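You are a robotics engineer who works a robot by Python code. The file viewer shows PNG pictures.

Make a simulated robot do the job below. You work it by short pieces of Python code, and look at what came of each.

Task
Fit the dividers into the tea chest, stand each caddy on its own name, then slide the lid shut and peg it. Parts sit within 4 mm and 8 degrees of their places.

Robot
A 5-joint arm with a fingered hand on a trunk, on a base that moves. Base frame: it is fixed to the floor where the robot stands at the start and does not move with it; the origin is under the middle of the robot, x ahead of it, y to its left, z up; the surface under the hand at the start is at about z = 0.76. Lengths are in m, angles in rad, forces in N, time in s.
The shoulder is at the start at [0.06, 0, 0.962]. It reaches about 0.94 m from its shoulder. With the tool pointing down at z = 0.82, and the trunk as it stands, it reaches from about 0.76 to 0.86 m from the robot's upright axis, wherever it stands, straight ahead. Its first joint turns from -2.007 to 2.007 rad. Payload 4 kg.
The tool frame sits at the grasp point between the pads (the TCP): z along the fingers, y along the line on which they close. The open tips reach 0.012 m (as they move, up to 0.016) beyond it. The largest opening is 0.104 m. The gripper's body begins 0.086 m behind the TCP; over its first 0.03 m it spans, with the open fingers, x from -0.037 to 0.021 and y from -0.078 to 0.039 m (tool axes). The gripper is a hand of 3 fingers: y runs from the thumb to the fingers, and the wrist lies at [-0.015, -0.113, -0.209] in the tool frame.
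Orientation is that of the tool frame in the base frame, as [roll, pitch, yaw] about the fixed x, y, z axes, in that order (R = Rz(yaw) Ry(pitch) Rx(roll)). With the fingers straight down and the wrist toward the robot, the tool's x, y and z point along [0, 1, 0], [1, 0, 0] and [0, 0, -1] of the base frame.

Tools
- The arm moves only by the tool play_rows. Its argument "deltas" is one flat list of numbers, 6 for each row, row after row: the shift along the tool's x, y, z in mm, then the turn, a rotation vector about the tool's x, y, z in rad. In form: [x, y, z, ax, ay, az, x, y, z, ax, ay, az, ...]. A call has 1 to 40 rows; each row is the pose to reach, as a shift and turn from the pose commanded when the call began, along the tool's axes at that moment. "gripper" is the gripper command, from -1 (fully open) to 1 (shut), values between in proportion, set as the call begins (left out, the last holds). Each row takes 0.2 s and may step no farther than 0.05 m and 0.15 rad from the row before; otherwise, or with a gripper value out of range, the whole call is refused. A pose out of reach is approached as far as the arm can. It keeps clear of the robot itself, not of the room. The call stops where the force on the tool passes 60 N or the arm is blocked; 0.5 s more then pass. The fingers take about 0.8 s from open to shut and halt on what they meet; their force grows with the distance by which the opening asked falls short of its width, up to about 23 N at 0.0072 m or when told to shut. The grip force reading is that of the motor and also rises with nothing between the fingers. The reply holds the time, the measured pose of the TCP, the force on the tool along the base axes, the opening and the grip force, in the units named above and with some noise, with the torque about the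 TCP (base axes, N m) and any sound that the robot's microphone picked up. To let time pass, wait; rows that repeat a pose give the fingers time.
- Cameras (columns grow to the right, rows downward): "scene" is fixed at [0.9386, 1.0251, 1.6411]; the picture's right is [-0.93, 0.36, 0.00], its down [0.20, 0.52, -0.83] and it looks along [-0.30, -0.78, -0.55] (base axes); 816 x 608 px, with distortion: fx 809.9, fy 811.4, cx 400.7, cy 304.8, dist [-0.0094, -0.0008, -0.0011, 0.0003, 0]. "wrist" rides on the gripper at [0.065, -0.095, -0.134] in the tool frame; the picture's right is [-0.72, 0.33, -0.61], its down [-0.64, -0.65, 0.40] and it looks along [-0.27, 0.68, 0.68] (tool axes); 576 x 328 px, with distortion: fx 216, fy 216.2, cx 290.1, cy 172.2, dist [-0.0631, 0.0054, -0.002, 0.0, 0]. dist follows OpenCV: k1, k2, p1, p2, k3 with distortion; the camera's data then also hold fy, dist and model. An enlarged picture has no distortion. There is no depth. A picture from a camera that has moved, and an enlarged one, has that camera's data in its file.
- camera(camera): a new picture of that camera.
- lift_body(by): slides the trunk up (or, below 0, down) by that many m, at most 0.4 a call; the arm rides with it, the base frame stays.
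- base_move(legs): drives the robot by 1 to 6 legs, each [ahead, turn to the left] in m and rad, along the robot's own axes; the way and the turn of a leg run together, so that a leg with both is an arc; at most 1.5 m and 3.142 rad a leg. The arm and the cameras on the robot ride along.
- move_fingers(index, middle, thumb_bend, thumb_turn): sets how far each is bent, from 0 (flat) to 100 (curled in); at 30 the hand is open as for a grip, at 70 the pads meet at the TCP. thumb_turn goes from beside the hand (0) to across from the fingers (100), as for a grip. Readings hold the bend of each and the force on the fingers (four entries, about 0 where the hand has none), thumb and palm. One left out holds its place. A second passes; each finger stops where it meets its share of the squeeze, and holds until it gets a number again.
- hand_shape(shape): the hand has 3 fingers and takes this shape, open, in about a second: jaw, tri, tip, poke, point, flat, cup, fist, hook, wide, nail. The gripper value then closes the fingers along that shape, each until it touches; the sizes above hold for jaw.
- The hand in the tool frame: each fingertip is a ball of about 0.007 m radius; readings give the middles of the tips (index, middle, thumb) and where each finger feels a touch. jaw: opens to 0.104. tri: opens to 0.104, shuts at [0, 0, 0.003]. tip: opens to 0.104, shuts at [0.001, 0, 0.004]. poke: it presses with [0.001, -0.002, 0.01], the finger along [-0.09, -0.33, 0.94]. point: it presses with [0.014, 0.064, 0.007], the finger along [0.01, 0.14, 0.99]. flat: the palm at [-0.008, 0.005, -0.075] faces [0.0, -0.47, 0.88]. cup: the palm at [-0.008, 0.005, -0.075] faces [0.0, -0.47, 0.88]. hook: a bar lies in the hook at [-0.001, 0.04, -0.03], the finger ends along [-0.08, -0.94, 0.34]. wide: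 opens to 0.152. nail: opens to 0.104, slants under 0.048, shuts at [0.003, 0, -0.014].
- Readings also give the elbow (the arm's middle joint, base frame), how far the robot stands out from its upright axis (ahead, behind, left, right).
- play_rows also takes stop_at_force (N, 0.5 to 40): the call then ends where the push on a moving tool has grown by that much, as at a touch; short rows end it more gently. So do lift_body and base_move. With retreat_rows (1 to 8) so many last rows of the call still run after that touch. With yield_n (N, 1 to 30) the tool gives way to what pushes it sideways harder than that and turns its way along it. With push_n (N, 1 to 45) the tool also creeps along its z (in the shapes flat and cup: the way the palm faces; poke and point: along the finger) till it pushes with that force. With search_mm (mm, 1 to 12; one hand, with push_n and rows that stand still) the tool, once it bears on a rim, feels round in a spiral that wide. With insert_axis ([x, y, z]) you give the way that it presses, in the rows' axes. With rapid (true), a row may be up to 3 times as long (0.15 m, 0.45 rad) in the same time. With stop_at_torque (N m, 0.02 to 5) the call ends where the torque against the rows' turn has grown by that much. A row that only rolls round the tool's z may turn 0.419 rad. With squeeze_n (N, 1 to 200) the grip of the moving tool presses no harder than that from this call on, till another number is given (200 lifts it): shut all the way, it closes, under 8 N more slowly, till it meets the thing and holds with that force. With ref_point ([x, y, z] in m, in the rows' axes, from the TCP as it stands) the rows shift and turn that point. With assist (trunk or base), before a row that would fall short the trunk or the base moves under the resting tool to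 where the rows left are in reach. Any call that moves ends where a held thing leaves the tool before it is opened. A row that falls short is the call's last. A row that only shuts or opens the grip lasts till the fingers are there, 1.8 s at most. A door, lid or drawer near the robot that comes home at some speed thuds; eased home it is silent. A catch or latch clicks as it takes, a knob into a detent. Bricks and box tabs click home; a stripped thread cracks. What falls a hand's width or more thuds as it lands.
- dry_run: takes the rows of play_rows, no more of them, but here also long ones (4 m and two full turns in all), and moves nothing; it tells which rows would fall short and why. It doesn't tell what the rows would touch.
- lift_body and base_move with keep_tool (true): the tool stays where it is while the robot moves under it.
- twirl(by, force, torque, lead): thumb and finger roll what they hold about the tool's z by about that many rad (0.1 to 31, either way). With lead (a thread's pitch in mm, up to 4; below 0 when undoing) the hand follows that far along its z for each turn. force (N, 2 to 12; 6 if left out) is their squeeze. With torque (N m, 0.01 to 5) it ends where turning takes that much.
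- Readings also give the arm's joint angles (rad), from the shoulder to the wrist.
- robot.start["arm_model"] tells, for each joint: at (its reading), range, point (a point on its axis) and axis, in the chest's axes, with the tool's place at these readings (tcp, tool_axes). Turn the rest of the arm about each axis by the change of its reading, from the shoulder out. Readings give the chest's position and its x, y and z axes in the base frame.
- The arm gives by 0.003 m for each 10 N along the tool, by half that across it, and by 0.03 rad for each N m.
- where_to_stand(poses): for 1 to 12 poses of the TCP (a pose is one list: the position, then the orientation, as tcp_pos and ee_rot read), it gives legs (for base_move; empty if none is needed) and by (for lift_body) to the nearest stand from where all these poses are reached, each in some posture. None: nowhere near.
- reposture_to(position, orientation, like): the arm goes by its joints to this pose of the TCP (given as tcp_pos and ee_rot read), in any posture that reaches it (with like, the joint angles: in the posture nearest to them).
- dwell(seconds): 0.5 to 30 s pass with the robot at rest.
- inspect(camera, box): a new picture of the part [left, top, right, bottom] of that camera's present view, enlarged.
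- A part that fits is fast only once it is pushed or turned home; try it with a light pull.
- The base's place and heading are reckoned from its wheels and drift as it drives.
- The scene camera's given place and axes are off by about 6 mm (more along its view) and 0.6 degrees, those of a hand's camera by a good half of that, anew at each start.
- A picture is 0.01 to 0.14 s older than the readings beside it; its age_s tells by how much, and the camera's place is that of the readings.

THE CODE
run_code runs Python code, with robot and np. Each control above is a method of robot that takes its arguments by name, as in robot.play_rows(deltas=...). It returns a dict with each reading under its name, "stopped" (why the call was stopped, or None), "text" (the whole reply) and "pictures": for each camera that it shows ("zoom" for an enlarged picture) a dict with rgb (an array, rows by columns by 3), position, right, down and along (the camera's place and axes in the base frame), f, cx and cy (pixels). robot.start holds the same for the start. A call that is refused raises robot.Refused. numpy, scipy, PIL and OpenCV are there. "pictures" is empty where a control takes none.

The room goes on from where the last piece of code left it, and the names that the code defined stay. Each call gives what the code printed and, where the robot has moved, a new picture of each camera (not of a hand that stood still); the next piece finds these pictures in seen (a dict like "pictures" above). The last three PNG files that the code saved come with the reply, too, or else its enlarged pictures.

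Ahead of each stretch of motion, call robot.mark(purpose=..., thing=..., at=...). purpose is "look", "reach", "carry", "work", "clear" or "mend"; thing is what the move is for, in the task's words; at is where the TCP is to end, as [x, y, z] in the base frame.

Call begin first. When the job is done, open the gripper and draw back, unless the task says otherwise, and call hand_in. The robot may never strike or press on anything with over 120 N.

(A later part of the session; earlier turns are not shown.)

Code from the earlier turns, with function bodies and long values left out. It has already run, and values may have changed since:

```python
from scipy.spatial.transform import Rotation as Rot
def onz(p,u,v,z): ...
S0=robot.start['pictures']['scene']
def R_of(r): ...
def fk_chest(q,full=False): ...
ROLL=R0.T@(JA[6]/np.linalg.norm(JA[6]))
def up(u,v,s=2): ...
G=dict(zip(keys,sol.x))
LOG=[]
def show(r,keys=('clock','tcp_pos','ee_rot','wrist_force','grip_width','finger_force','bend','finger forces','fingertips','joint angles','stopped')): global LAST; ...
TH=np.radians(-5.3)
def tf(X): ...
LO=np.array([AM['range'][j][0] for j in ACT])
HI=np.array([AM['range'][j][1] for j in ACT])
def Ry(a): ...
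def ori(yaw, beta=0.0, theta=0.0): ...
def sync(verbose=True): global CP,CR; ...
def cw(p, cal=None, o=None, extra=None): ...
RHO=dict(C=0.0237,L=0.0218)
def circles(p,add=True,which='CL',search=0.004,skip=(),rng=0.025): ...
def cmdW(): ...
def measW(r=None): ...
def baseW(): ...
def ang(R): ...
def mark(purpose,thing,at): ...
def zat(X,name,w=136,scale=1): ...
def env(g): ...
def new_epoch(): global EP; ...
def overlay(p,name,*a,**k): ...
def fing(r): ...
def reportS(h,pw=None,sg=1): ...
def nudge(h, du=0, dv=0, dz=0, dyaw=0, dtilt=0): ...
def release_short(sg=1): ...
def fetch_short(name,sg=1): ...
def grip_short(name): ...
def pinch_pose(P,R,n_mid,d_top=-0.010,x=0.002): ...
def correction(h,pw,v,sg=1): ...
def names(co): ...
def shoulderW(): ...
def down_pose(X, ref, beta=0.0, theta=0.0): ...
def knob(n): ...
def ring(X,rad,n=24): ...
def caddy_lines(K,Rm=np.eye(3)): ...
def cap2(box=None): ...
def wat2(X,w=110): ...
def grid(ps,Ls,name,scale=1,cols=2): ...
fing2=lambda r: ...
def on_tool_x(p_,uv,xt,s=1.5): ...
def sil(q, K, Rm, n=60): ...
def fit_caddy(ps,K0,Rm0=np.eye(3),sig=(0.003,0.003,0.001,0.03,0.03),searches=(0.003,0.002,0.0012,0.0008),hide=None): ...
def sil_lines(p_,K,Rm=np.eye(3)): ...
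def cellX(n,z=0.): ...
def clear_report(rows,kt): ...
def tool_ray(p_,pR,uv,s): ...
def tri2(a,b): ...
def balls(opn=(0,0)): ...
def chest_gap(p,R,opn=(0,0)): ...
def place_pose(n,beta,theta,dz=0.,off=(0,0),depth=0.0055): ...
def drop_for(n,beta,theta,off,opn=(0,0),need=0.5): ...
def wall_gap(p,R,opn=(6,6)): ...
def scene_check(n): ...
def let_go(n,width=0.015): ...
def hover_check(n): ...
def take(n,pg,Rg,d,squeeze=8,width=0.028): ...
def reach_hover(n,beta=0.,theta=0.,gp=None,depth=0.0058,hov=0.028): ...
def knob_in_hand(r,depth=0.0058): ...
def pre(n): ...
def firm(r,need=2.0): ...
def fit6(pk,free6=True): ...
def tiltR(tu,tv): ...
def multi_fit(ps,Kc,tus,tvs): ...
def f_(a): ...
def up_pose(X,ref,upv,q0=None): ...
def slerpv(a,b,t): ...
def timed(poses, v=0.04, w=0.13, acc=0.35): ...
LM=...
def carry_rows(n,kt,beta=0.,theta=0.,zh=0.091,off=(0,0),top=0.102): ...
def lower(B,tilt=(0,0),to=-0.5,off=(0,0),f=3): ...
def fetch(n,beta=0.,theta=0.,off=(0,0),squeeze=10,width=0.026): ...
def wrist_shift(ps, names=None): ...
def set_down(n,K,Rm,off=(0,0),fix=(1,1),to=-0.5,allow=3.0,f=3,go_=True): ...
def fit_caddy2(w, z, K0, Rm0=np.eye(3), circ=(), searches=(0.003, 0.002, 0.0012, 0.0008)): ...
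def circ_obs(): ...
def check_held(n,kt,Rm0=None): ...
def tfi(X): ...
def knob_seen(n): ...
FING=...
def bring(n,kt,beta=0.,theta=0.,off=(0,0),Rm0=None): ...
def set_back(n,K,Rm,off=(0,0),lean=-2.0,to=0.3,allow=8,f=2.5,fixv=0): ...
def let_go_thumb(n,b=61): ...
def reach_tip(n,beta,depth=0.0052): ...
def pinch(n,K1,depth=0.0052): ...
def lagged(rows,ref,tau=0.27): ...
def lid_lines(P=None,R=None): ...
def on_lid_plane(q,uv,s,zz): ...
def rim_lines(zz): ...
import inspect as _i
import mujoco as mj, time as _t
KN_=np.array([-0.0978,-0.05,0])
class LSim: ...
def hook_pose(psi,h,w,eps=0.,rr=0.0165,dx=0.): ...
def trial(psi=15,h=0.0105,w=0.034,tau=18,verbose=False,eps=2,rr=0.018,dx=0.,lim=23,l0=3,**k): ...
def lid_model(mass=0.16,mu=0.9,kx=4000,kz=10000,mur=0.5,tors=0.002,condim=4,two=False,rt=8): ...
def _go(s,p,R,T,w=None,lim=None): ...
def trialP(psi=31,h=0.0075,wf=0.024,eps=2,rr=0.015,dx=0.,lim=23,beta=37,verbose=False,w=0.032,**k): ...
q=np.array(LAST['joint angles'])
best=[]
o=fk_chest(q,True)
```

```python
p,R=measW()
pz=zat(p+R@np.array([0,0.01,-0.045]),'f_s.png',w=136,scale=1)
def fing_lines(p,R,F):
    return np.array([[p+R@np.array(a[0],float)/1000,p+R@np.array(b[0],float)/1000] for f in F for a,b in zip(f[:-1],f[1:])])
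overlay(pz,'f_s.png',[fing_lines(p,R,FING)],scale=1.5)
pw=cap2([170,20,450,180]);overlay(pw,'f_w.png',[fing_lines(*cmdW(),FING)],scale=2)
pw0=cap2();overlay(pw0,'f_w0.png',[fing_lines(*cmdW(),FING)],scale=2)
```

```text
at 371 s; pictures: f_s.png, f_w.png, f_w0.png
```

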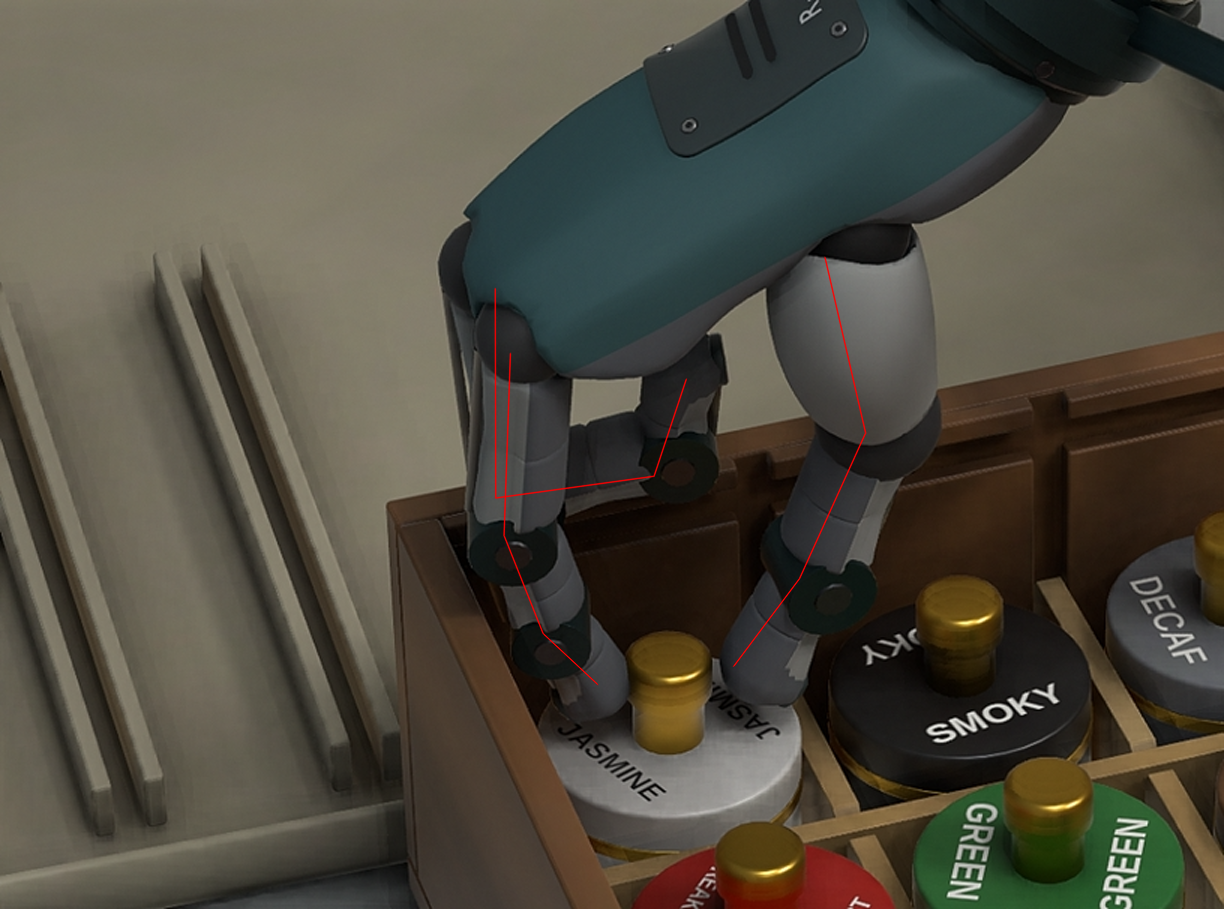

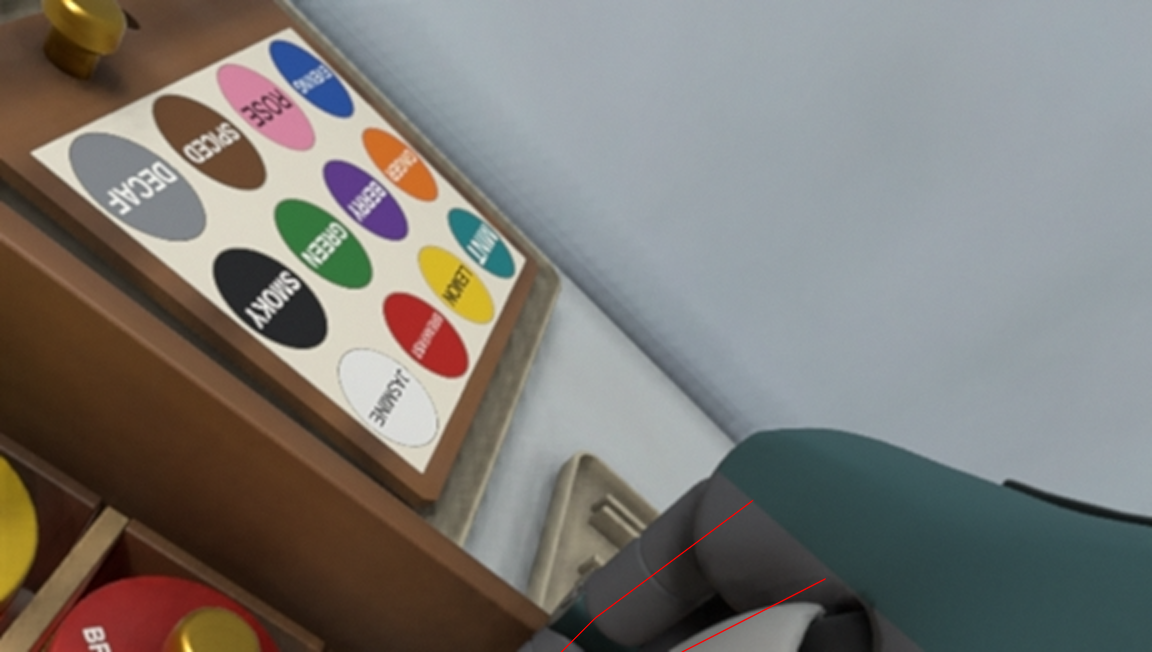

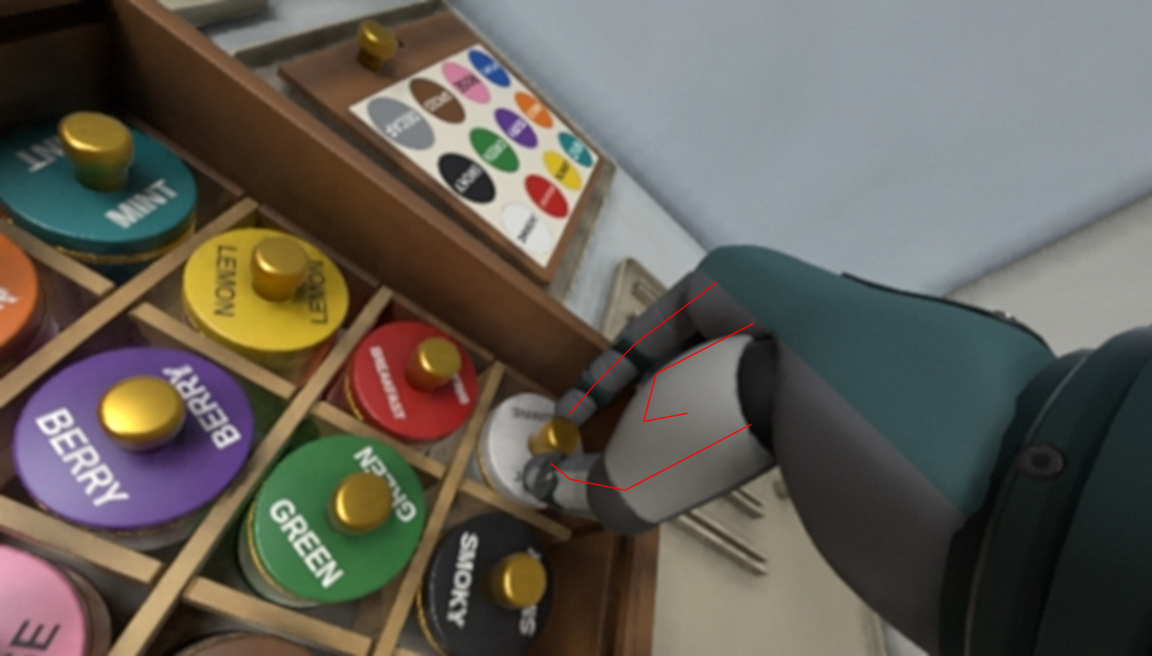

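```python
for l in LOG:
    if (161<l['clock']<171 or 112<l['clock']<116 or 138<l['clock']<150 or 208<l['clock']<212 or 220<l['clock']<230 or 36<l['clock']<40 or 63<l['clock']<71 or 242<l['clock']<244 or 356<l['clock']<357):
        R=R_of(l);f=np.array(l.get('mean force',l['wrist_force']),float)
        print(l['clock'],l['shape'],'F tool',np.round(R.T@f,1),'T',np.round(R.T@np.array(l['torque']),2),l['finger forces'],np.round(np.array(l['fingertips'])*1000,1).tolist(),np.round(ang(R),0))
```

```text
37.6 jaw F tool [ 0.2  0.3 -0.1] T [-0.02  0.   -0.01] [15.3, 7.4, 0.0, 0.0, 22.8, 0.0] [[5.3, 4.5, 5.2], [-10.1, 5.6, 3.7], [-0.3, -7.7, 3.0]] [-10.  -4.   0.]
38.9 jaw F tool [ 0.   0.1 -1.2] T [-0.01 -0.04 -0.03] [15.3, 7.6, 0.1, 0.0, 22.9, 0.1] [[5.3, 4.5, 5.2], [-10.1, 5.6, 3.7], [-0.3, -7.7, 3.0]] [-10.  -4.   0.]
63.9 jaw F tool [ 2.9 -0.5 -3.6] T [ 0.   -0.02 -0.01] [16.0, 6.8, 0.0, 0.0, 22.8, 0.1] [[5.0, 4.6, 4.2], [-10.8, 7.0, 4.7], [0.0, -8.4, 1.8]] [-15.  -4.  -7.]
64.9 jaw F tool [1.9 0.3 0.5] T [-0.01 -0.02 -0.02] [16.0, 6.9, 0.0, 0.0, 22.1, 0.0] [[6.4, 4.3, 4.3], [-10.8, 7.0, 4.7], [0.0, -8.4, 1.8]] [-15.  -4.  -7.]
66.0 jaw F tool [ 1.3  0.4 -0. ] T [0.03 0.03 0.01] [0.0, 0.0, 0.0, 0.1, 0.0, 0.1] [[6.9, 15.0, 3.8], [-11.0, 14.4, 4.2], [0.5, -14.7, 3.5]] [-15.  -4.  -7.]
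67.5 jaw F tool [0.  0.4 0.3] T [-0.01  0.    0.  ] [0.0, 0.0, 0.1, 0.1, 0.1, 0.0] [[6.0, 15.4, 4.3], [-11.0, 15.6, 4.0], [0.4, -15.9, 3.0]] [-11.  -2. -13.]
68.9 jaw F tool [-0.4  1.1 -0.2] T [-0.04 -0.    0.06] [17.0, 7.5, 0.0, 0.1, 20.8, 0.1] [[9.3, 6.6, 3.4], [-9.7, 7.6, 4.9], [1.3, -6.8, 1.2]] [-11.  -2. -13.]
70.2 jaw F tool [-4.2  2.  -3.2] T [-0.03  0.07  0.08] [17.2, 6.7, 0.0, 0.1, 21.8, 0.0] [[9.3, 6.6, 3.4], [-9.7, 7.6, 4.9], [1.3, -6.8, 1.2]] [-11.  -2. -14.]
112.3 fingers F tool [-0.8  0.4  0.2] T [-0.01  0.05 -0.  ] [4.7, 0.0, 0.0, 0.0, 4.6, 0.0] [[3.2, 15.3, -13.2], [-8.4, -4.2, -47.2], [5.6, 0.3, -0.4]] [85. 37. -1.]
114.6 fingers F tool [-0.2  0.1 -0.8] T [-0.05  0.03  0.02] [6.3, 0.0, 0.1, 0.0, 5.6, 0.0] [[2.5, 14.4, -13.3], [-8.4, -4.2, -47.2], [5.6, 0.3, -0.4]] [85. 37. -1.]
115.5 fingers F tool [-0.2  0.  -0.3] T [ 0.02 -0.01  0.01] [0.2, 0.0, 0.1, 0.0, 0.1, 0.0] [[2.5, 14.4, -13.3], [-8.4, -4.2, -47.2], [2.7, -19.0, 4.8]] [85. 37. -1.]
138.4 fingers F tool [ 0.1 -0.7  0.4] T [-0.04 -0.02 -0.04] [4.7, 0.0, 0.1, 0.1, 4.7, 0.0] [[2.9, 13.8, -13.8], [-9.1, -3.7, -47.9], [5.2, 0.0, -0.6]] [ 83.  33. -14.]
140.1 fingers F tool [-0.3  0.5  0.1] T [ 0.   -0.03  0.01] [4.8, 0.0, 0.1, 0.0, 4.8, 0.1] [[2.9, 13.8, -13.8], [-9.1, -3.7, -47.9], [6.2, -0.1, -0.7]] [ 84.  34. -13.]
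141.5 fingers F tool [-0.2  0.9  0.1] T [ 0.   -0.01  0.06] [4.7, 0.1, 0.0, 0.0, 4.8, 0.0] [[2.9, 13.8, -13.8], [-9.1, -3.7, -47.9], [6.2, -0.1, -0.7]] [ 84.  34. -13.]
143.2 fingers F tool [-0.1  0.7 -0.2] T [-0.01  0.02  0.  ] [4.8, 0.1, 0.0, 0.0, 4.7, 0.0] [[2.8, 13.4, -12.9], [-9.1, -3.7, -47.9], [6.2, -0.1, -0.7]] [ 85.  34. -11.]
143.9 fingers F tool [-0.4 -0.2  0.1] T [-0.    0.   -0.01] [4.7, 0.0, 0.0, 0.0, 4.8, 0.0] [[2.8, 13.4, -12.9], [-9.1, -3.7, -47.9], [6.2, -0.1, -0.7]] [ 84.  34. -12.]
145.0 fingers F tool [0.4 0.2 0.4] T [ 0.   -0.02 -0.01] [4.7, 0.1, 0.0, 0.1, 4.8, 0.0] [[2.8, 13.4, -12.9], [-9.1, -3.7, -47.9], [5.2, 0.0, -1.1]] [ 84.  34. -12.]
146.7 fingers F tool [ 0.1  0.6 -0.1] T [-0.02  0.02 -0.01] [4.9, 0.1, 0.1, 0.0, 4.8, 0.0] [[2.8, 13.4, -12.9], [-9.1, -3.7, -47.9], [5.2, 0.0, -1.1]] [ 84.  34. -14.]
148.4 fingers F tool [-0.3 -1.5 -0.8] T [-0.   -0.03 -0.04] [5.0, 0.0, 0.1, 0.0, 4.9, 0.1] [[2.8, 14.2, -13.6], [-9.1, -3.7, -47.9], [5.4, 0.0, -1.7]] [ 84.  34. -14.]
149.6 fingers F tool [ 0.1  0.3 -0.3] T [ 0.01 -0.02 -0.  ] [0.5, 0.0, 0.0, 0.0, 0.0, 0.1] [[2.7, 13.3, -13.1], [-9.1, -3.7, -47.9], [4.4, -14.5, 2.1]] [ 84.  34. -14.]
161.6 fingers F tool [ 0.2 -0.1 -0.1] T [ 0.02  0.01 -0.02] [4.6, 0.1, 0.1, 0.0, 4.5, 0.0] [[3.3, 16.5, -13.5], [-9.1, -3.7, -47.9], [2.4, 1.9, -1.2]] [-96.  36.  -2.]
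164.3 fingers F tool [-0.6 -0.2 -1.2] T [ 0.01 -0.01  0.03] [4.7, 0.1, 0.1, 0.1, 4.7, 0.0] [[3.3, 16.5, -13.5], [-9.1, -3.7, -47.9], [2.4, 1.9, -1.2]] [-96.  37.  -2.]
166.0 fingers F tool [-1.2 -1.8  2.8] T [0.02 0.   0.01] [1.5, 0.1, 0.1, 0.0, 4.5, 0.1] [[3.3, 14.8, -12.9], [-9.1, -3.7, -47.9], [4.5, 0.7, -0.9]] [-96.  36.  -2.]
167.9 fingers F tool [-0.3 -1.1  0.1] T [-0.06  0.01 -0.01] [4.8, 0.0, 0.1, 0.0, 3.3, 0.0] [[3.3, 14.8, -12.9], [-9.1, -3.7, -47.9], [11.0, 1.3, -0.9]] [-96.  36.  -2.]
168.9 fingers F tool [ 0.4 -2.3 -0.2] T [-0.1  -0.05 -0.06] [7.7, 0.0, 0.0, 0.0, 4.3, 0.0] [[3.3, 14.8, -12.9], [-9.1, -3.7, -47.9], [11.8, 1.5, -1.6]] [-96.  36.  -2.]
170.0 fingers F tool [ 0.4 -2.3 -0.5] T [-0.11 -0.   -0.02] [2.3, 0.1, 0.1, 0.0, 0.0, 0.0] [[3.4, 14.7, -13.2], [-9.1, -3.7, -47.9], [8.4, -26.0, 3.8]] [-96.  36.  -2.]
208.5 jaw F tool [-0.4 -0.1  0.1] T [ 0.03  0.01 -0.02] [3.4, 5.2, 0.0, 0.1, 6.6, 0.0] [[6.6, 6.2, 3.9], [-11.4, 10.2, 6.0], [0.2, -13.4, 3.1]] [10.  0.  0.]
211.4 jaw F tool [ 0.3 -0.1 -0.7] T [-0.02 -0.   -0.03] [3.7, 5.7, 0.1, 0.0, 7.2, 0.0] [[6.6, 6.2, 3.9], [-11.0, 10.2, 3.2], [0.2, -13.4, 3.1]] [10. -0.  0.]
223.0 jaw F tool [ 7.7 -0.5 -4. ] T [-0.04 -0.05 -0.05] [3.3, 11.2, 0.0, 0.0, 7.0, 0.1] [[5.8, 6.8, 3.5], [-10.6, 8.4, 1.6], [1.9, -12.1, 3.0]] [-7. -0. -0.]
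224.8 jaw F tool [-0.2 -0.2  0.9] T [0.   0.03 0.02] [3.1, 5.7, 0.0, 0.0, 5.4, 0.1] [[6.0, 6.7, 1.7], [-10.8, 8.5, 2.8], [1.9, -9.1, 2.1]] [-7. -0.  0.]
227.9 jaw F tool [-0.6 -0.4  1. ] T [ 0.02  0.02 -0.01] [1.9, 5.3, 0.0, 0.0, 3.4, 0.0] [[5.7, 6.0, 3.5], [-10.9, 10.3, 3.7], [1.1, -9.3, 2.8]] [-65. -22.  40.]
229.0 jaw F tool [-0.7 -0.7  0.6] T [ 0.    0.02 -0.05] [1.4, 4.9, 0.0, 0.0, 3.3, 0.0] [[5.7, 6.0, 3.5], [-10.9, 10.3, 3.7], [1.1, -9.3, 2.8]] [-65. -22.  40.]
243.2 jaw F tool [-0.3 -0.6  0. ] T [-0.02 -0.01  0.01] [6.0, 7.3, 0.0, 0.0, 9.4, 0.0] [[6.2, 6.5, 3.2], [-11.6, 11.0, 4.2], [0.0, -11.8, 2.7]] [-7. -0. -3.]
356.3 tip F tool [ 0.3  0.  -0.5] T [ 0.01 -0.05 -0.01] [5.4, 0.1, 0.0, 0.1, 5.4, 0.1] [[0.5, 10.9, 5.3], [-8.5, -2.7, -57.8], [0.9, -14.3, 3.5]] [11. -6. -0.]
at 371 s; pictures: none, as the robot has not moved
```

```python
def lid_model(mass=0.16,mu=0.9,kx=2000,kz=10000,mur=0.5,tors=0.002,condim=4,rt=8,zi=4,si=36,st=28,ky=3200,two=False):
    def fg(name,pts,on=True):
        c='' if on else 'contype="0"'
        g=f'<geom type="sphere" size="{pts[0][1]/1000}" pos="{" ".join(str(v/1000) for v in pts[0][0])}" class="f" {c}/>'
        for a,b in zip(pts[:2],pts[1:3]):
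            aa=np.array(a[0])+(np.array(b[0])-np.array(a[0]))*0.25
            g+=f'<geom type="capsule" size="{min(a[1],b[1])/1000-0.0002}" fromto="{" ".join(str(v/1000) for v in list(aa)+list(b[0]))}" class="f" {c}/>'
        return f'''<body name="{name}" gravcomp="1"><inertial pos="0 0 0" mass="0.05" diaginertia="1e-5 1e-5 1e-5"/>
        <joint name="{name}x" type="slide" axis="1 0 0" stiffness="{kx}" damping="30" armature="0.1"/><joint name="{name}y" type="slide" axis="0 1 0" damping="60" armature="0.1"/><joint name="{name}z" type="slide" axis="0 0 1" stiffness="{kz}" damping="60" armature="0.1"/>{g}</body>'''
    a=np.radians(si);b=np.radians(st);d1=np.array([0.5,15.5*np.sin(a),zi-15.5*np.cos(a)]);d2=np.array([0,-21*np.sin(b),3-21*np.cos(b)])
    I_=[((0.5,0,zi),7),(tuple(d1),7),(tuple(d1+[0,24*np.sin(a*0.55),-24*np.cos(a*0.55)]),7.7)];M_=[((-11,7,3.7),7),((-11,22.8,-3),7),((-11.5,36.6,-29.5),7.7)];T_=[((0,0,3),rt),(tuple(d2),8.5),(tuple(d2+[0,-8,-31]),11)]
    xml=f'''<mujoco><option timestep="0.001" cone="elliptic" impratio="20" integrator="implicitfast" noslip_iterations="2"/>
    <default><geom solref="0.005 1" solimp="0.95 0.99 0.001"/><default class="f"><geom contype="2" conaffinity="0" priority="1" condim="{condim}" friction="{mu} {tors} 0.0001" solref="0.008 1"/></default></default>
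    <worldbody><geom type="box" size="0.135 0.14 0.005" pos="-0.014 0 -0.0188" friction="{mur}"/>
    <geom type="box" size="0.11 0.003 0.004" pos="-0.014 -0.063 -0.0098" friction="{mur}"/><geom type="box" size="0.11 0.003 0.004" pos="-0.014 0.060 -0.0098" friction="{mur}"/>
    <body name="lid"><freejoint/><geom type="box" size="0.1012 0.1142 0.0029" pos="-0.0144 0 -0.0029" mass="{mass}" conaffinity="3" friction="{mur}"/>
    <geom type="cylinder" size="0.008 0.007" pos="-0.0978 -0.05 0.007" mass="0.002" conaffinity="3"/><geom type="cylinder" size="0.012 0.0045" pos="-0.0978 -0.05 0.0185" mass="0.003" conaffinity="3"/></body>
    <body name="mc" mocap="true"/>
    <body name="hand" gravcomp="1"><freejoint/><inertial pos="0 0 -0.05" mass="2" diaginertia="0.01 0.01 0.01"/>{fg('i',I_)}{fg('m',M_,False)}{fg('t',T_)}</body></worldbody>
    <equality><weld body1="mc" body2="hand" solref="0.01 1" solimp="0.99 0.999 0.001"/></equality>
    <actuator><position joint="iy" kp="{ky}"/><position joint="my" kp="3200"/><position joint="ty" kp="{ky}"/></actuator></mujoco>'''
    return mj.MjModel.from_xml_string(xml)
class LS2(LSim):
    def __init__(s,p,R,yi,yt,**k):
        s.m=lid_model(**k);s.d=mj.MjData(s.m);s.p,s.R=p,R;s.c=np.array([yi,0,yt]);s.lim=0;s.sym=False
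        qq=Rot.from_matrix(R).as_quat()[[3,0,1,2]];s.d.mocap_pos[0]=p;s.d.mocap_quat[0]=qq;s.d.qpos[7:10]=p;s.d.qpos[10:14]=qq;s.d.qpos[[15,18,21]]=s.c;s.go(p,R,0.1)
    def go(s,p,R,T,lim=None):
        if lim is not None: s.lim=lim
        n=int(T/0.005);rv=Rot.from_matrix(s.R.T@R).as_rotvec()
        for i in range(n):
            t=(i+1)/n;t=t*t*(3-2*t);s.d.mocap_pos[0]=s.p+(p-s.p)*t;s.d.mocap_quat[0]=Rot.from_matrix(s.R@Rot.from_rotvec(rv*t).as_matrix()).as_quat()[[3,0,1,2]]
            if s.lim:
                e=np.clip((s.lim-s.d.actuator_force[2])*3e-5,-1.5e-4,1.5e-4);s.c[2]+=e
                if s.sym: s.c[0]-=e
            s.d.ctrl[:]=s.c;mj.mj_step(s.m,s.d,5)
        s.p,s.R=p,R
    def brief(s):
        Rl=s.d.xmat[1].reshape(3,3);a=np.degrees(np.arcsin((Rl.T@(s.R@ROLL))[:2]));tips=[(s.d.geom_xpos[g]-s.d.xpos[1])@Rl-KN_ for g in (6,12)]
        return ('LOST' if s.d.xpos[1][2]<0.03 else 'u%5.1f v%5.1f'%tuple(a))+' '+' '.join('(%.1f,%.1f)'%(np.hypot(*t[:2])*1e3,t[2]*1e3) for t in tips)
def trial2(kind,h=0.0,dr=0.,dx=0.,psi=31,lim=14,tau=0,eps=0,**k):
    yi,zi,si,st,h0,r0,sym={'P':(0.019,4,30,33,0.0075,0.0145,True),'a':(-0.004,-3,58,15,0.0088,0.0155,False),'a2':(-0.008,-7,67,15,0.0115,0.0175,False),'b':(0.020,-12.5,60,38,0.0105,0.017,False)}[kind]
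    R=Rot.from_rotvec(np.radians(eps)*np.array([1.,0,0])).as_matrix()@ori(np.radians(psi),np.radians(37),0)
    X=KN_+(r0+dr)*np.array([np.cos(np.radians(psi)),np.sin(np.radians(psi)),0])+[0,0,h0+h];p=X-R@np.array([0.0005+dx,yi,zi/1000])
    back=0.005*np.array([np.cos(np.radians(psi)),np.sin(np.radians(psi)),0])
    s=LS2(p+back,R,yi,yi-(0.041 if sym else 0.052),zi=zi,si=si,st=st,**k);s.sym=sym;s.go(p,R,0.4)
    if tau:
        piv=np.array([0.0868,0,-0.0058]);s.go(p+piv+Ry(np.radians(tau))@(X-piv)-X,R,0.8)
    s.go(s.p,R,1.3,lim=lim);s.go(s.p+[0,0,0.1],R,1.5);s.go(s.p,R,2);return s
cases=[{},dict(h=0.002),dict(h=0.004),dict(h=-0.002),dict(dr=0.002),dict(dr=-0.002),dict(dx=0.0025),dict(psi=22),dict(mu=0.7),dict(mass=0.24),dict(mass=0.1),dict(condim=3),dict(lim=22),dict(lim=9),dict(kx=1000)]
for kw in cases:
    print('%-16s'%str(kw),' | '.join(trial2(kd,tau=tau,**kw).brief() for kd,tau in [('P',0),('P',8),('a',0),('a2',0),('b',0)]))
```

```text
{}               u  1.4 v  0.4 (14.6,7.8) (13.3,30.5) | u  7.8 v  1.8 (15.1,8.2) (17.3,28.4) | u  0.8 v  0.1 (16.1,8.9) (18.3,27.2) | u  3.3 v  1.8 (18.5,13.1) (18.8,26.3) | u  3.1 v  1.9 (18.1,11.7) (19.6,18.1)
{'h': 0.002}     u  0.1 v -1.7 (16.6,9.4) (8.1,30.6) | u  7.0 v  1.6 (17.2,10.0) (14.3,30.2) | u  1.0 v -0.1 (17.7,10.8) (16.5,29.1) | u  7.6 v  4.4 (18.6,18.5) (18.2,27.3) | u  6.0 v  3.7 (18.6,15.7) (19.6,20.2)
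{'h': 0.004}     LOST (61.2,181.7) (92.9,66.8) | LOST (92.5,221.7) (104.6,74.4) | u  0.9 v -0.3 (18.5,12.6) (14.6,30.1) | u  4.7 v  2.3 (18.6,18.4) (16.8,28.8) | u  7.9 v  4.9 (18.6,20.1) (19.6,22.8)
{'h': -0.002}    u -0.6 v -0.8 (14.6,8.0) (11.5,30.6) | LOST (92.8,215.7) (104.3,68.5) | u  1.1 v  0.2 (16.8,9.6) (17.8,27.8) | u  6.8 v  3.9 (18.9,16.3) (18.8,26.4) | u  0.8 v  0.5 (16.3,9.1) (19.6,15.8)
{'dr': 0.002}    u -2.4 v -2.5 (14.7,8.1) (9.2,30.6) | u  6.3 v  1.5 (16.5,9.3) (15.0,30.0) | u  0.1 v -0.4 (16.4,9.1) (17.8,27.9) | u  1.7 v  0.7 (18.5,12.8) (18.3,27.2) | u  3.1 v  1.9 (18.1,11.7) (19.6,18.1)
{'dr': -0.002}   u  1.1 v  0.2 (14.6,7.8) (13.0,30.5) | u  8.3 v  1.1 (15.1,8.2) (17.3,28.4) | u  0.8 v  0.1 (16.1,8.9) (18.3,27.2) | u  3.3 v  1.9 (18.5,13.1) (18.8,26.3) | u  3.1 v  1.9 (18.2,11.7) (19.6,18.1)
{'dx': 0.0025}   u  2.4 v  0.8 (14.7,7.8) (14.4,30.2) | u  6.7 v  3.7 (15.1,8.2) (17.5,28.2) | u  0.6 v  0.7 (16.1,8.9) (18.4,27.0) | u  3.4 v  2.5 (18.6,13.3) (18.9,26.1) | u  2.8 v  2.3 (18.1,11.6) (19.6,17.8)
{'psi': 22}      u  0.9 v  0.6 (14.6,7.9) (13.1,30.5) | u  6.3 v  5.2 (15.2,8.3) (17.4,28.3) | u  0.1 v  2.0 (16.2,9.0) (18.3,27.2) | u  3.9 v  1.7 (18.6,13.4) (18.8,26.3) | u  3.2 v  2.0 (18.2,11.8) (19.6,18.1)
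{'mu': 0.7}      u -0.9 v -1.1 (14.6,7.9) (10.7,30.6) | u  7.7 v  1.9 (15.1,8.2) (17.3,28.4) | u  0.6 v  0.0 (16.1,8.9) (18.3,27.2) | u 21.6 v 11.6 (17.8,26.2) (19.5,23.6) | u  2.8 v  1.6 (17.7,10.8) (19.6,17.1)
{'mass': 0.24}   u  2.3 v  0.3 (14.8,8.0) (13.4,30.5) | u  9.7 v  3.1 (15.7,8.6) (17.5,28.2) | u  2.9 v  1.5 (16.6,9.3) (18.5,26.9) | u 17.2 v 10.2 (18.6,22.1) (19.5,24.2) | u  8.4 v  4.8 (18.4,12.2) (19.7,15.2)
{'mass': 0.1}    u -1.5 v -1.6 (14.5,7.8) (10.9,30.6) | u  7.0 v  1.3 (14.7,8.0) (17.2,28.5) | u -1.1 v -1.0 (15.5,8.5) (18.0,27.5) | u  1.7 v  0.8 (18.4,12.7) (18.6,26.6) | u  0.8 v  0.5 (17.8,11.0) (19.5,18.4)
{'condim': 3}    u  2.3 v -1.1 (14.6,7.8) (13.3,30.5) | u -1.4 v 18.9 (15.0,8.2) (17.3,28.4) | u 22.2 v-26.2 (16.1,8.9) (18.3,27.2) | u 25.9 v-27.6 (18.4,12.6) (18.8,26.4) | u 20.0 v-23.0 (18.2,11.7) (19.6,18.3)
{'lim': 22}      u -0.9 v -1.3 (14.5,7.8) (10.5,30.5) | u  7.6 v  1.4 (14.7,8.1) (17.2,28.4) | u -0.9 v -1.2 (15.4,8.5) (18.0,27.4) | u  1.3 v  0.2 (18.3,12.3) (18.6,26.6) | u -0.0 v -0.0 (17.3,10.4) (19.5,17.8)
{'lim': 9}       u  1.9 v  0.9 (14.8,7.9) (13.9,30.4) | u  8.8 v  2.5 (15.6,8.5) (17.5,28.4) | u  2.5 v  1.4 (16.8,9.4) (18.5,27.1) | u 17.8 v 10.8 (18.7,23.0) (19.6,24.1) | u  9.7 v  5.7 (18.5,12.7) (19.7,14.4)
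{'kx': 1000}     u  1.5 v  0.2 (14.6,7.8) (13.3,30.5) | u  7.8 v  1.8 (15.1,8.2) (17.3,28.4) | u  1.1 v -0.3 (16.2,8.9) (18.3,27.2) | u  3.5 v  1.4 (18.5,13.1) (18.8,26.3) | u  3.3 v  2.0 (18.2,11.8) (19.6,18.1)
at 371 s; pictures: none, as the robot has not moved
```

```python
p,R=cmdW();mark('clear','jasmine caddy',p+[0,0,0.07])
r=robot.lift_body(by=0.07);show(r,('clock','tcp_pos','wrist_force','finger forces','chest position','stopped'));sync()
E=env(G);KNOB=E['L'](G['ku'],G['kv'],0);print(KNOB)
mark('reach','lid',KNOB+[0,0,0.006])
r=robot.move_fingers(index=75,thumb_bend=38);show(r,('clock','bend','stopped'));fing2(r)
p,R=measW();pz=zat(p+R@np.array([0,0.0,-0.03]),'f_s.png',w=136,scale=1)
pz=zat(E['C'](0,0,0.05),'c_s.png',w=230,scale=1)
```

```text
clock: 372.4; tcp_pos: [0.6305, 0.0452, 0.9044]; wrist_force: [-0.1, -0.7, -0.5]; finger forces: [0.0, 0.1, 0.0, 0.0, 0.1, 0.1]; chest position: [0.0922, 0.1191, 1.0323]; stopped: None
cmd [0.63   0.0453 0.9039] [ 3.0732 -0.0079  1.3873] meas [0.6305, 0.0452, 0.9044] [3.078, -0.006, 1.389]
[0.8417 0.2225 0.7791]
clock: 373.7; bend: [72.0, 99.0, 52.0, 100.0]; stopped: None
bend [72.0, 99.0, 52.0, 100.0] forces [0.0, 0.0, 0.0, 0.0, 0.0, 0.1] tips [[3.8, 2.0, 1.6], [-7.1, -2.9, -57.2], [-3.2, -38.1, 4.4]] wrist [0.2, 0.3, 0.6] touch []
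at 374 s; pictures: scene, wrist, f_s.png, c_s.png
```

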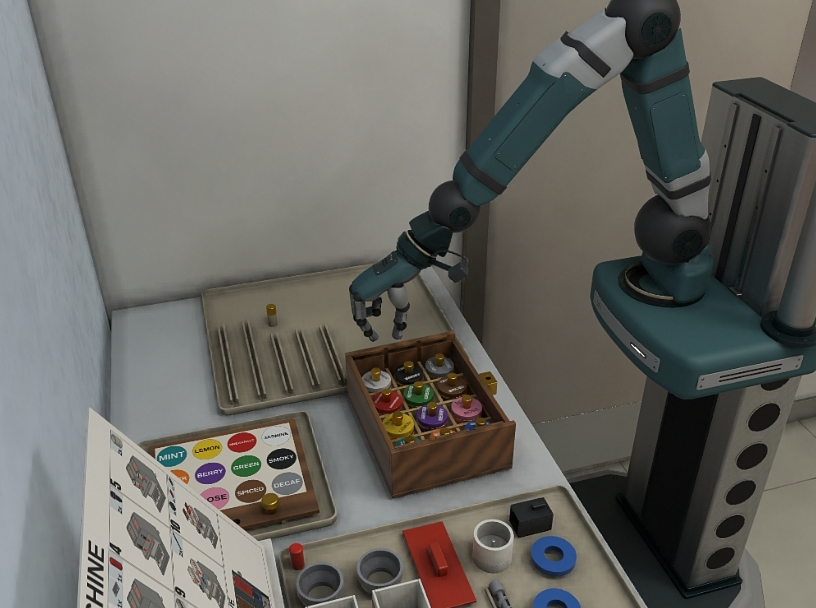

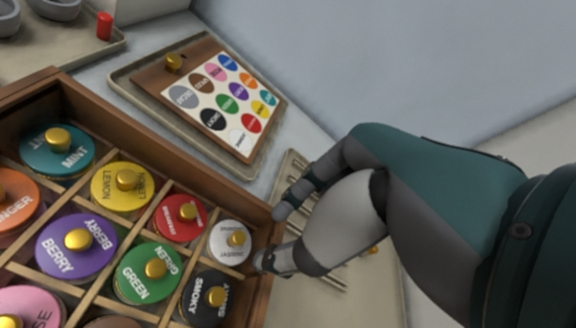

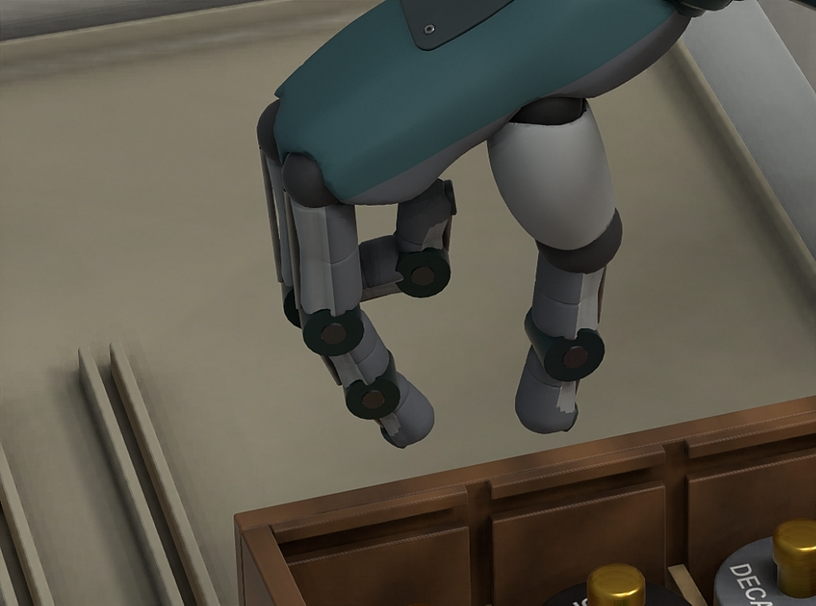

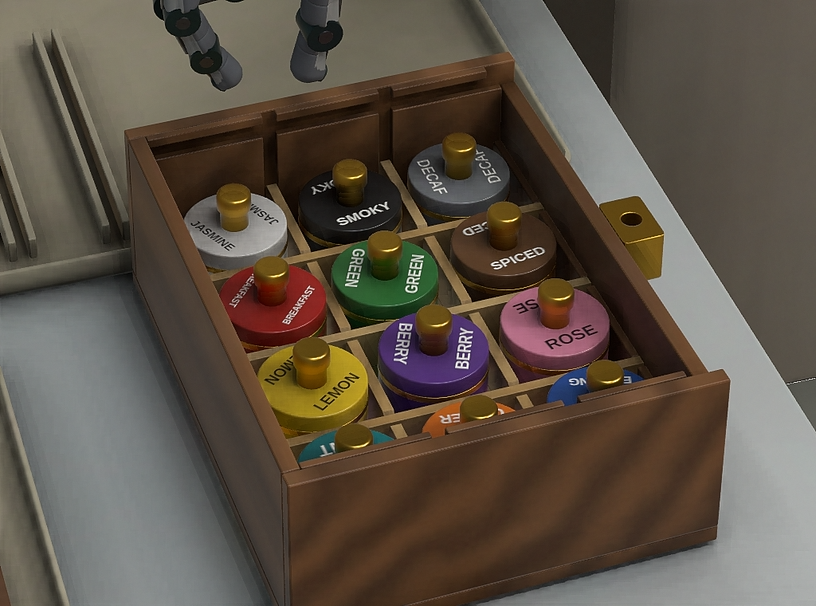

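```python
r=robot.camera(camera='wrist');print(r['text'][:900])
print(LOG[0].get('text','')[:700]);print(LOG[1].get('text','')[:700])
```

```text
taken
clock: 1.3
tcp_pos: [0.5488, 0.009, 1.1068]
ee_rot: [-3.141, 0.005, 1.568]
wrist_force: [-0.6, 0.0, -0.3]
mean force: [-0.07, 0.08, 0.03]
torque: [-0.02, -0.01, -0.04]
grip_width: 0.0242
finger_force: 0.1
shape: fingers
bend: [71.0, 73.0, 54.0, 98.0]
finger forces: [0.0, 0.1, 0.1, 0.0, 0.0, 0.0]
fingertips: [[0.0055, 0.0071, 0.0017], [-0.0108, 0.0072, -0.0051], [0.0039, -0.0318, 0.0028]]
joint angles: [0.01, -0.051, 0.0, 1.686, 0.0, 0.859, -0.009]
elbow: [0.0807, -0.0024, 1.302]
trunk travel left (down, up): [-0.475, 0.515]
robot x, y, heading: [-0.0011, -0.0001, 0.001]
stands out: [0.605, 0.286, 0.326, 0.326]
chest position: [-0.0005, 0.0003, 0.9629]
chest axes: [[1.0, 0.0, 0.0], [0.0, 1.0,
clock: 2.6
tcp_pos: [0.5488, 0.009, 1.1068]
ee_rot: [-3.141, 0.005, 1.568]
wrist_force: [-0.2, -0.3, -0.1]
mean force: [-0.04, -0.26, 0.11]
torque: [-0.03, -0.01, 0.02]
grip_width: 0.0076
finger_force: 0.1
shape: fingers
bend: [81.0, 82.0, 56.0, 99.0]
finger forces: [0.0, 0.0, 0.1, 0.1, 0.1, 0.0]
fingertips: [[0.0047, -0.0151, -0.0162], [-0.0102, -0.0114, -0.0211], [0.0046, -0.0275, 0.0029]]
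joint angles: [0.01, -0.051, 0.0, 1.686, 0.0, 0.859, -0.009]
elbow: [0.0807, -0.0024, 1.302]
trunk travel left (down, up): [-0.475, 0.515]
robot x, y, heading: [-0.0011, -0.0001, 0.001]
stands out: [0.592, 0.286, 0.326, 0.326]
chest position: [-0.0005, 0.0003, 0.9629]
chest axes: [[1.0, 0.0, 0.0], [0.0,
at 374 s; pictures: none, as the robot has not moved
```

```python
r=robot.base_move(legs=[[0.015,0.0]]);show(r,('clock','tcp_pos','robot x, y, heading','chest position','stopped'));fing2(r)
print([l for l in r['text'].split('\n') if l.split(':')[0] not in robot.start])
new_epoch();sync()
print(RHO,LM if 'LM' in globals() else None)
```

```text
clock: 375.1; tcp_pos: [0.6459, 0.0457, 0.9044]; robot x, y, heading: [0.1063, 0.117, -0.076]; chest position: [0.1062, 0.1184, 1.0313]; stopped: None
bend [72.0, 99.0, 36.0, 100.0] forces [0.0, 0.0, 0.1, 0.0, 0.1, 0.0] tips [[3.8, 2.0, 1.6], [-7.1, -2.9, -57.2], [-3.5, -49.0, 3.3]] wrist [0.1, 1.2, 0.5] touch []
[]
cmd [0.6449 0.0444 0.9045] [ 3.0775 -0.0064  1.3898] meas [0.6459, 0.0457, 0.9044] [3.076, -0.007, 1.39]
{'C': 0.0237, 'L': 0.0218} [('A+t+w,-B-t-w,H', (184, 170)), ('A+t+w,B+t+w,H', (556, 983)), ('-A-t-w,B+t+w,H', (1572, 743)), ('-A-t-w,B+t,H', (1557, 718)), ('-A-t-w,-B-t,H', (1077, 7)), ('bu,bv,bz', (1344, 372)), ('p/2+s/2,-B,Hl', (498, 187)), ('p/2-s/2,-B,Hl', (530, 180)), ('-p/2+s/2,-B,Hl', (765, 131)), ('-p/2-s/2,-B,Hl', (796, 124)), ('-A-t,-B,Hl', (1047, 71)), ('p/2+s/2,-B,0', (503, 455)), ('-p/2+s/2,-B,0', (763, 397)), ('-Ul,-B,H', (1012, 32)), ('-Ul,B,H', (1465, 723)), ('p/2+s/2,B,H', (885, 862)), ('p/2-s/2,B,H', (918, 853)), ('-p/2+s/2,B,H', (1186, 789)), ('-p/2-s/2,B,H', (1220, 780)), ('-A-t-w,B+t+w,-fb', (1540, 1105)), ('-A-t-w,B+t+w,0', (1541, 1077))]
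at 375 s; pictures: scene, wrist
```

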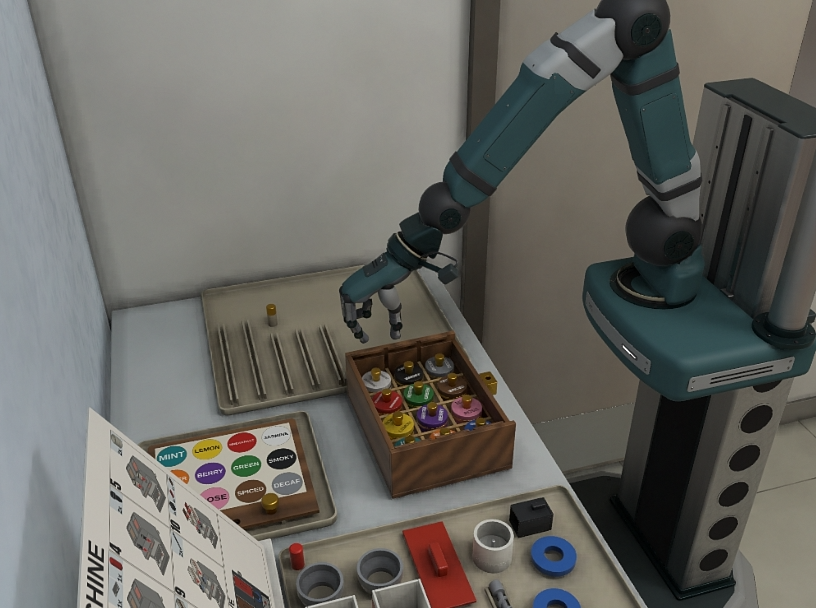

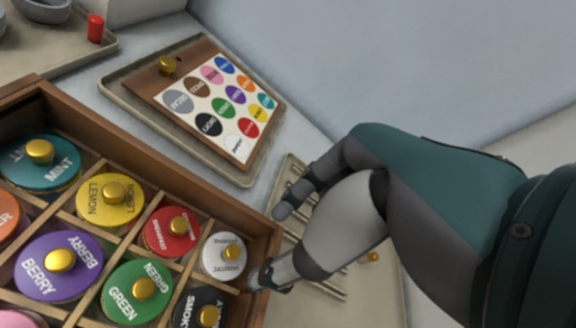

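```python
r=robot.move_fingers(index=79);show(r,('clock','bend','stopped'));fing2(r)
E=env(G)
pw=wat2(E['L'](-0.02,0,0),w=210);print(circles(pw,add=False,which='L',rng=0.006))
overlay(pw,'l_w.png',[lid_lines()],scale=2)
p,R=measW();pz=zat(p+R@np.array([0,-0.005,-0.03]),'f_s.png',w=136,scale=1)
```

```text
clock: 376.1; bend: [74.0, 99.0, 36.0, 100.0]; stopped: None
bend [74.0, 99.0, 36.0, 100.0] forces [0.0, 0.0, 0.0, 0.0, 0.0, 0.0] tips [[4.4, -2.2, -0.6], [-7.1, -2.9, -57.2], [-4.9, -49.2, 3.3]] wrist [0.4, -0.3, 0.2] touch []
Lmin 1.2,-1.3 r22.1; Llem 1.1,-1.2 r22.4; Lbre 1.0,-1.1 r22.1; Ljas 0.7,-1.1 r21.5; Lgin 1.3,-1.2 r22.2; Lber 1.4,-1.1 r22.2; Lgre 1.0,-1.1 r22.2; Lsmo 0.8,-1.0 r22.1; Leve 1.4,-1.1 r22.1; Lros 1.2,-1.1 r22.6; Lspi 1.0,-1.0 r22.2; Ldec 0.8,-1.0 r22.4
at 376 s; pictures: scene, wrist, l_w.png, f_s.png
```

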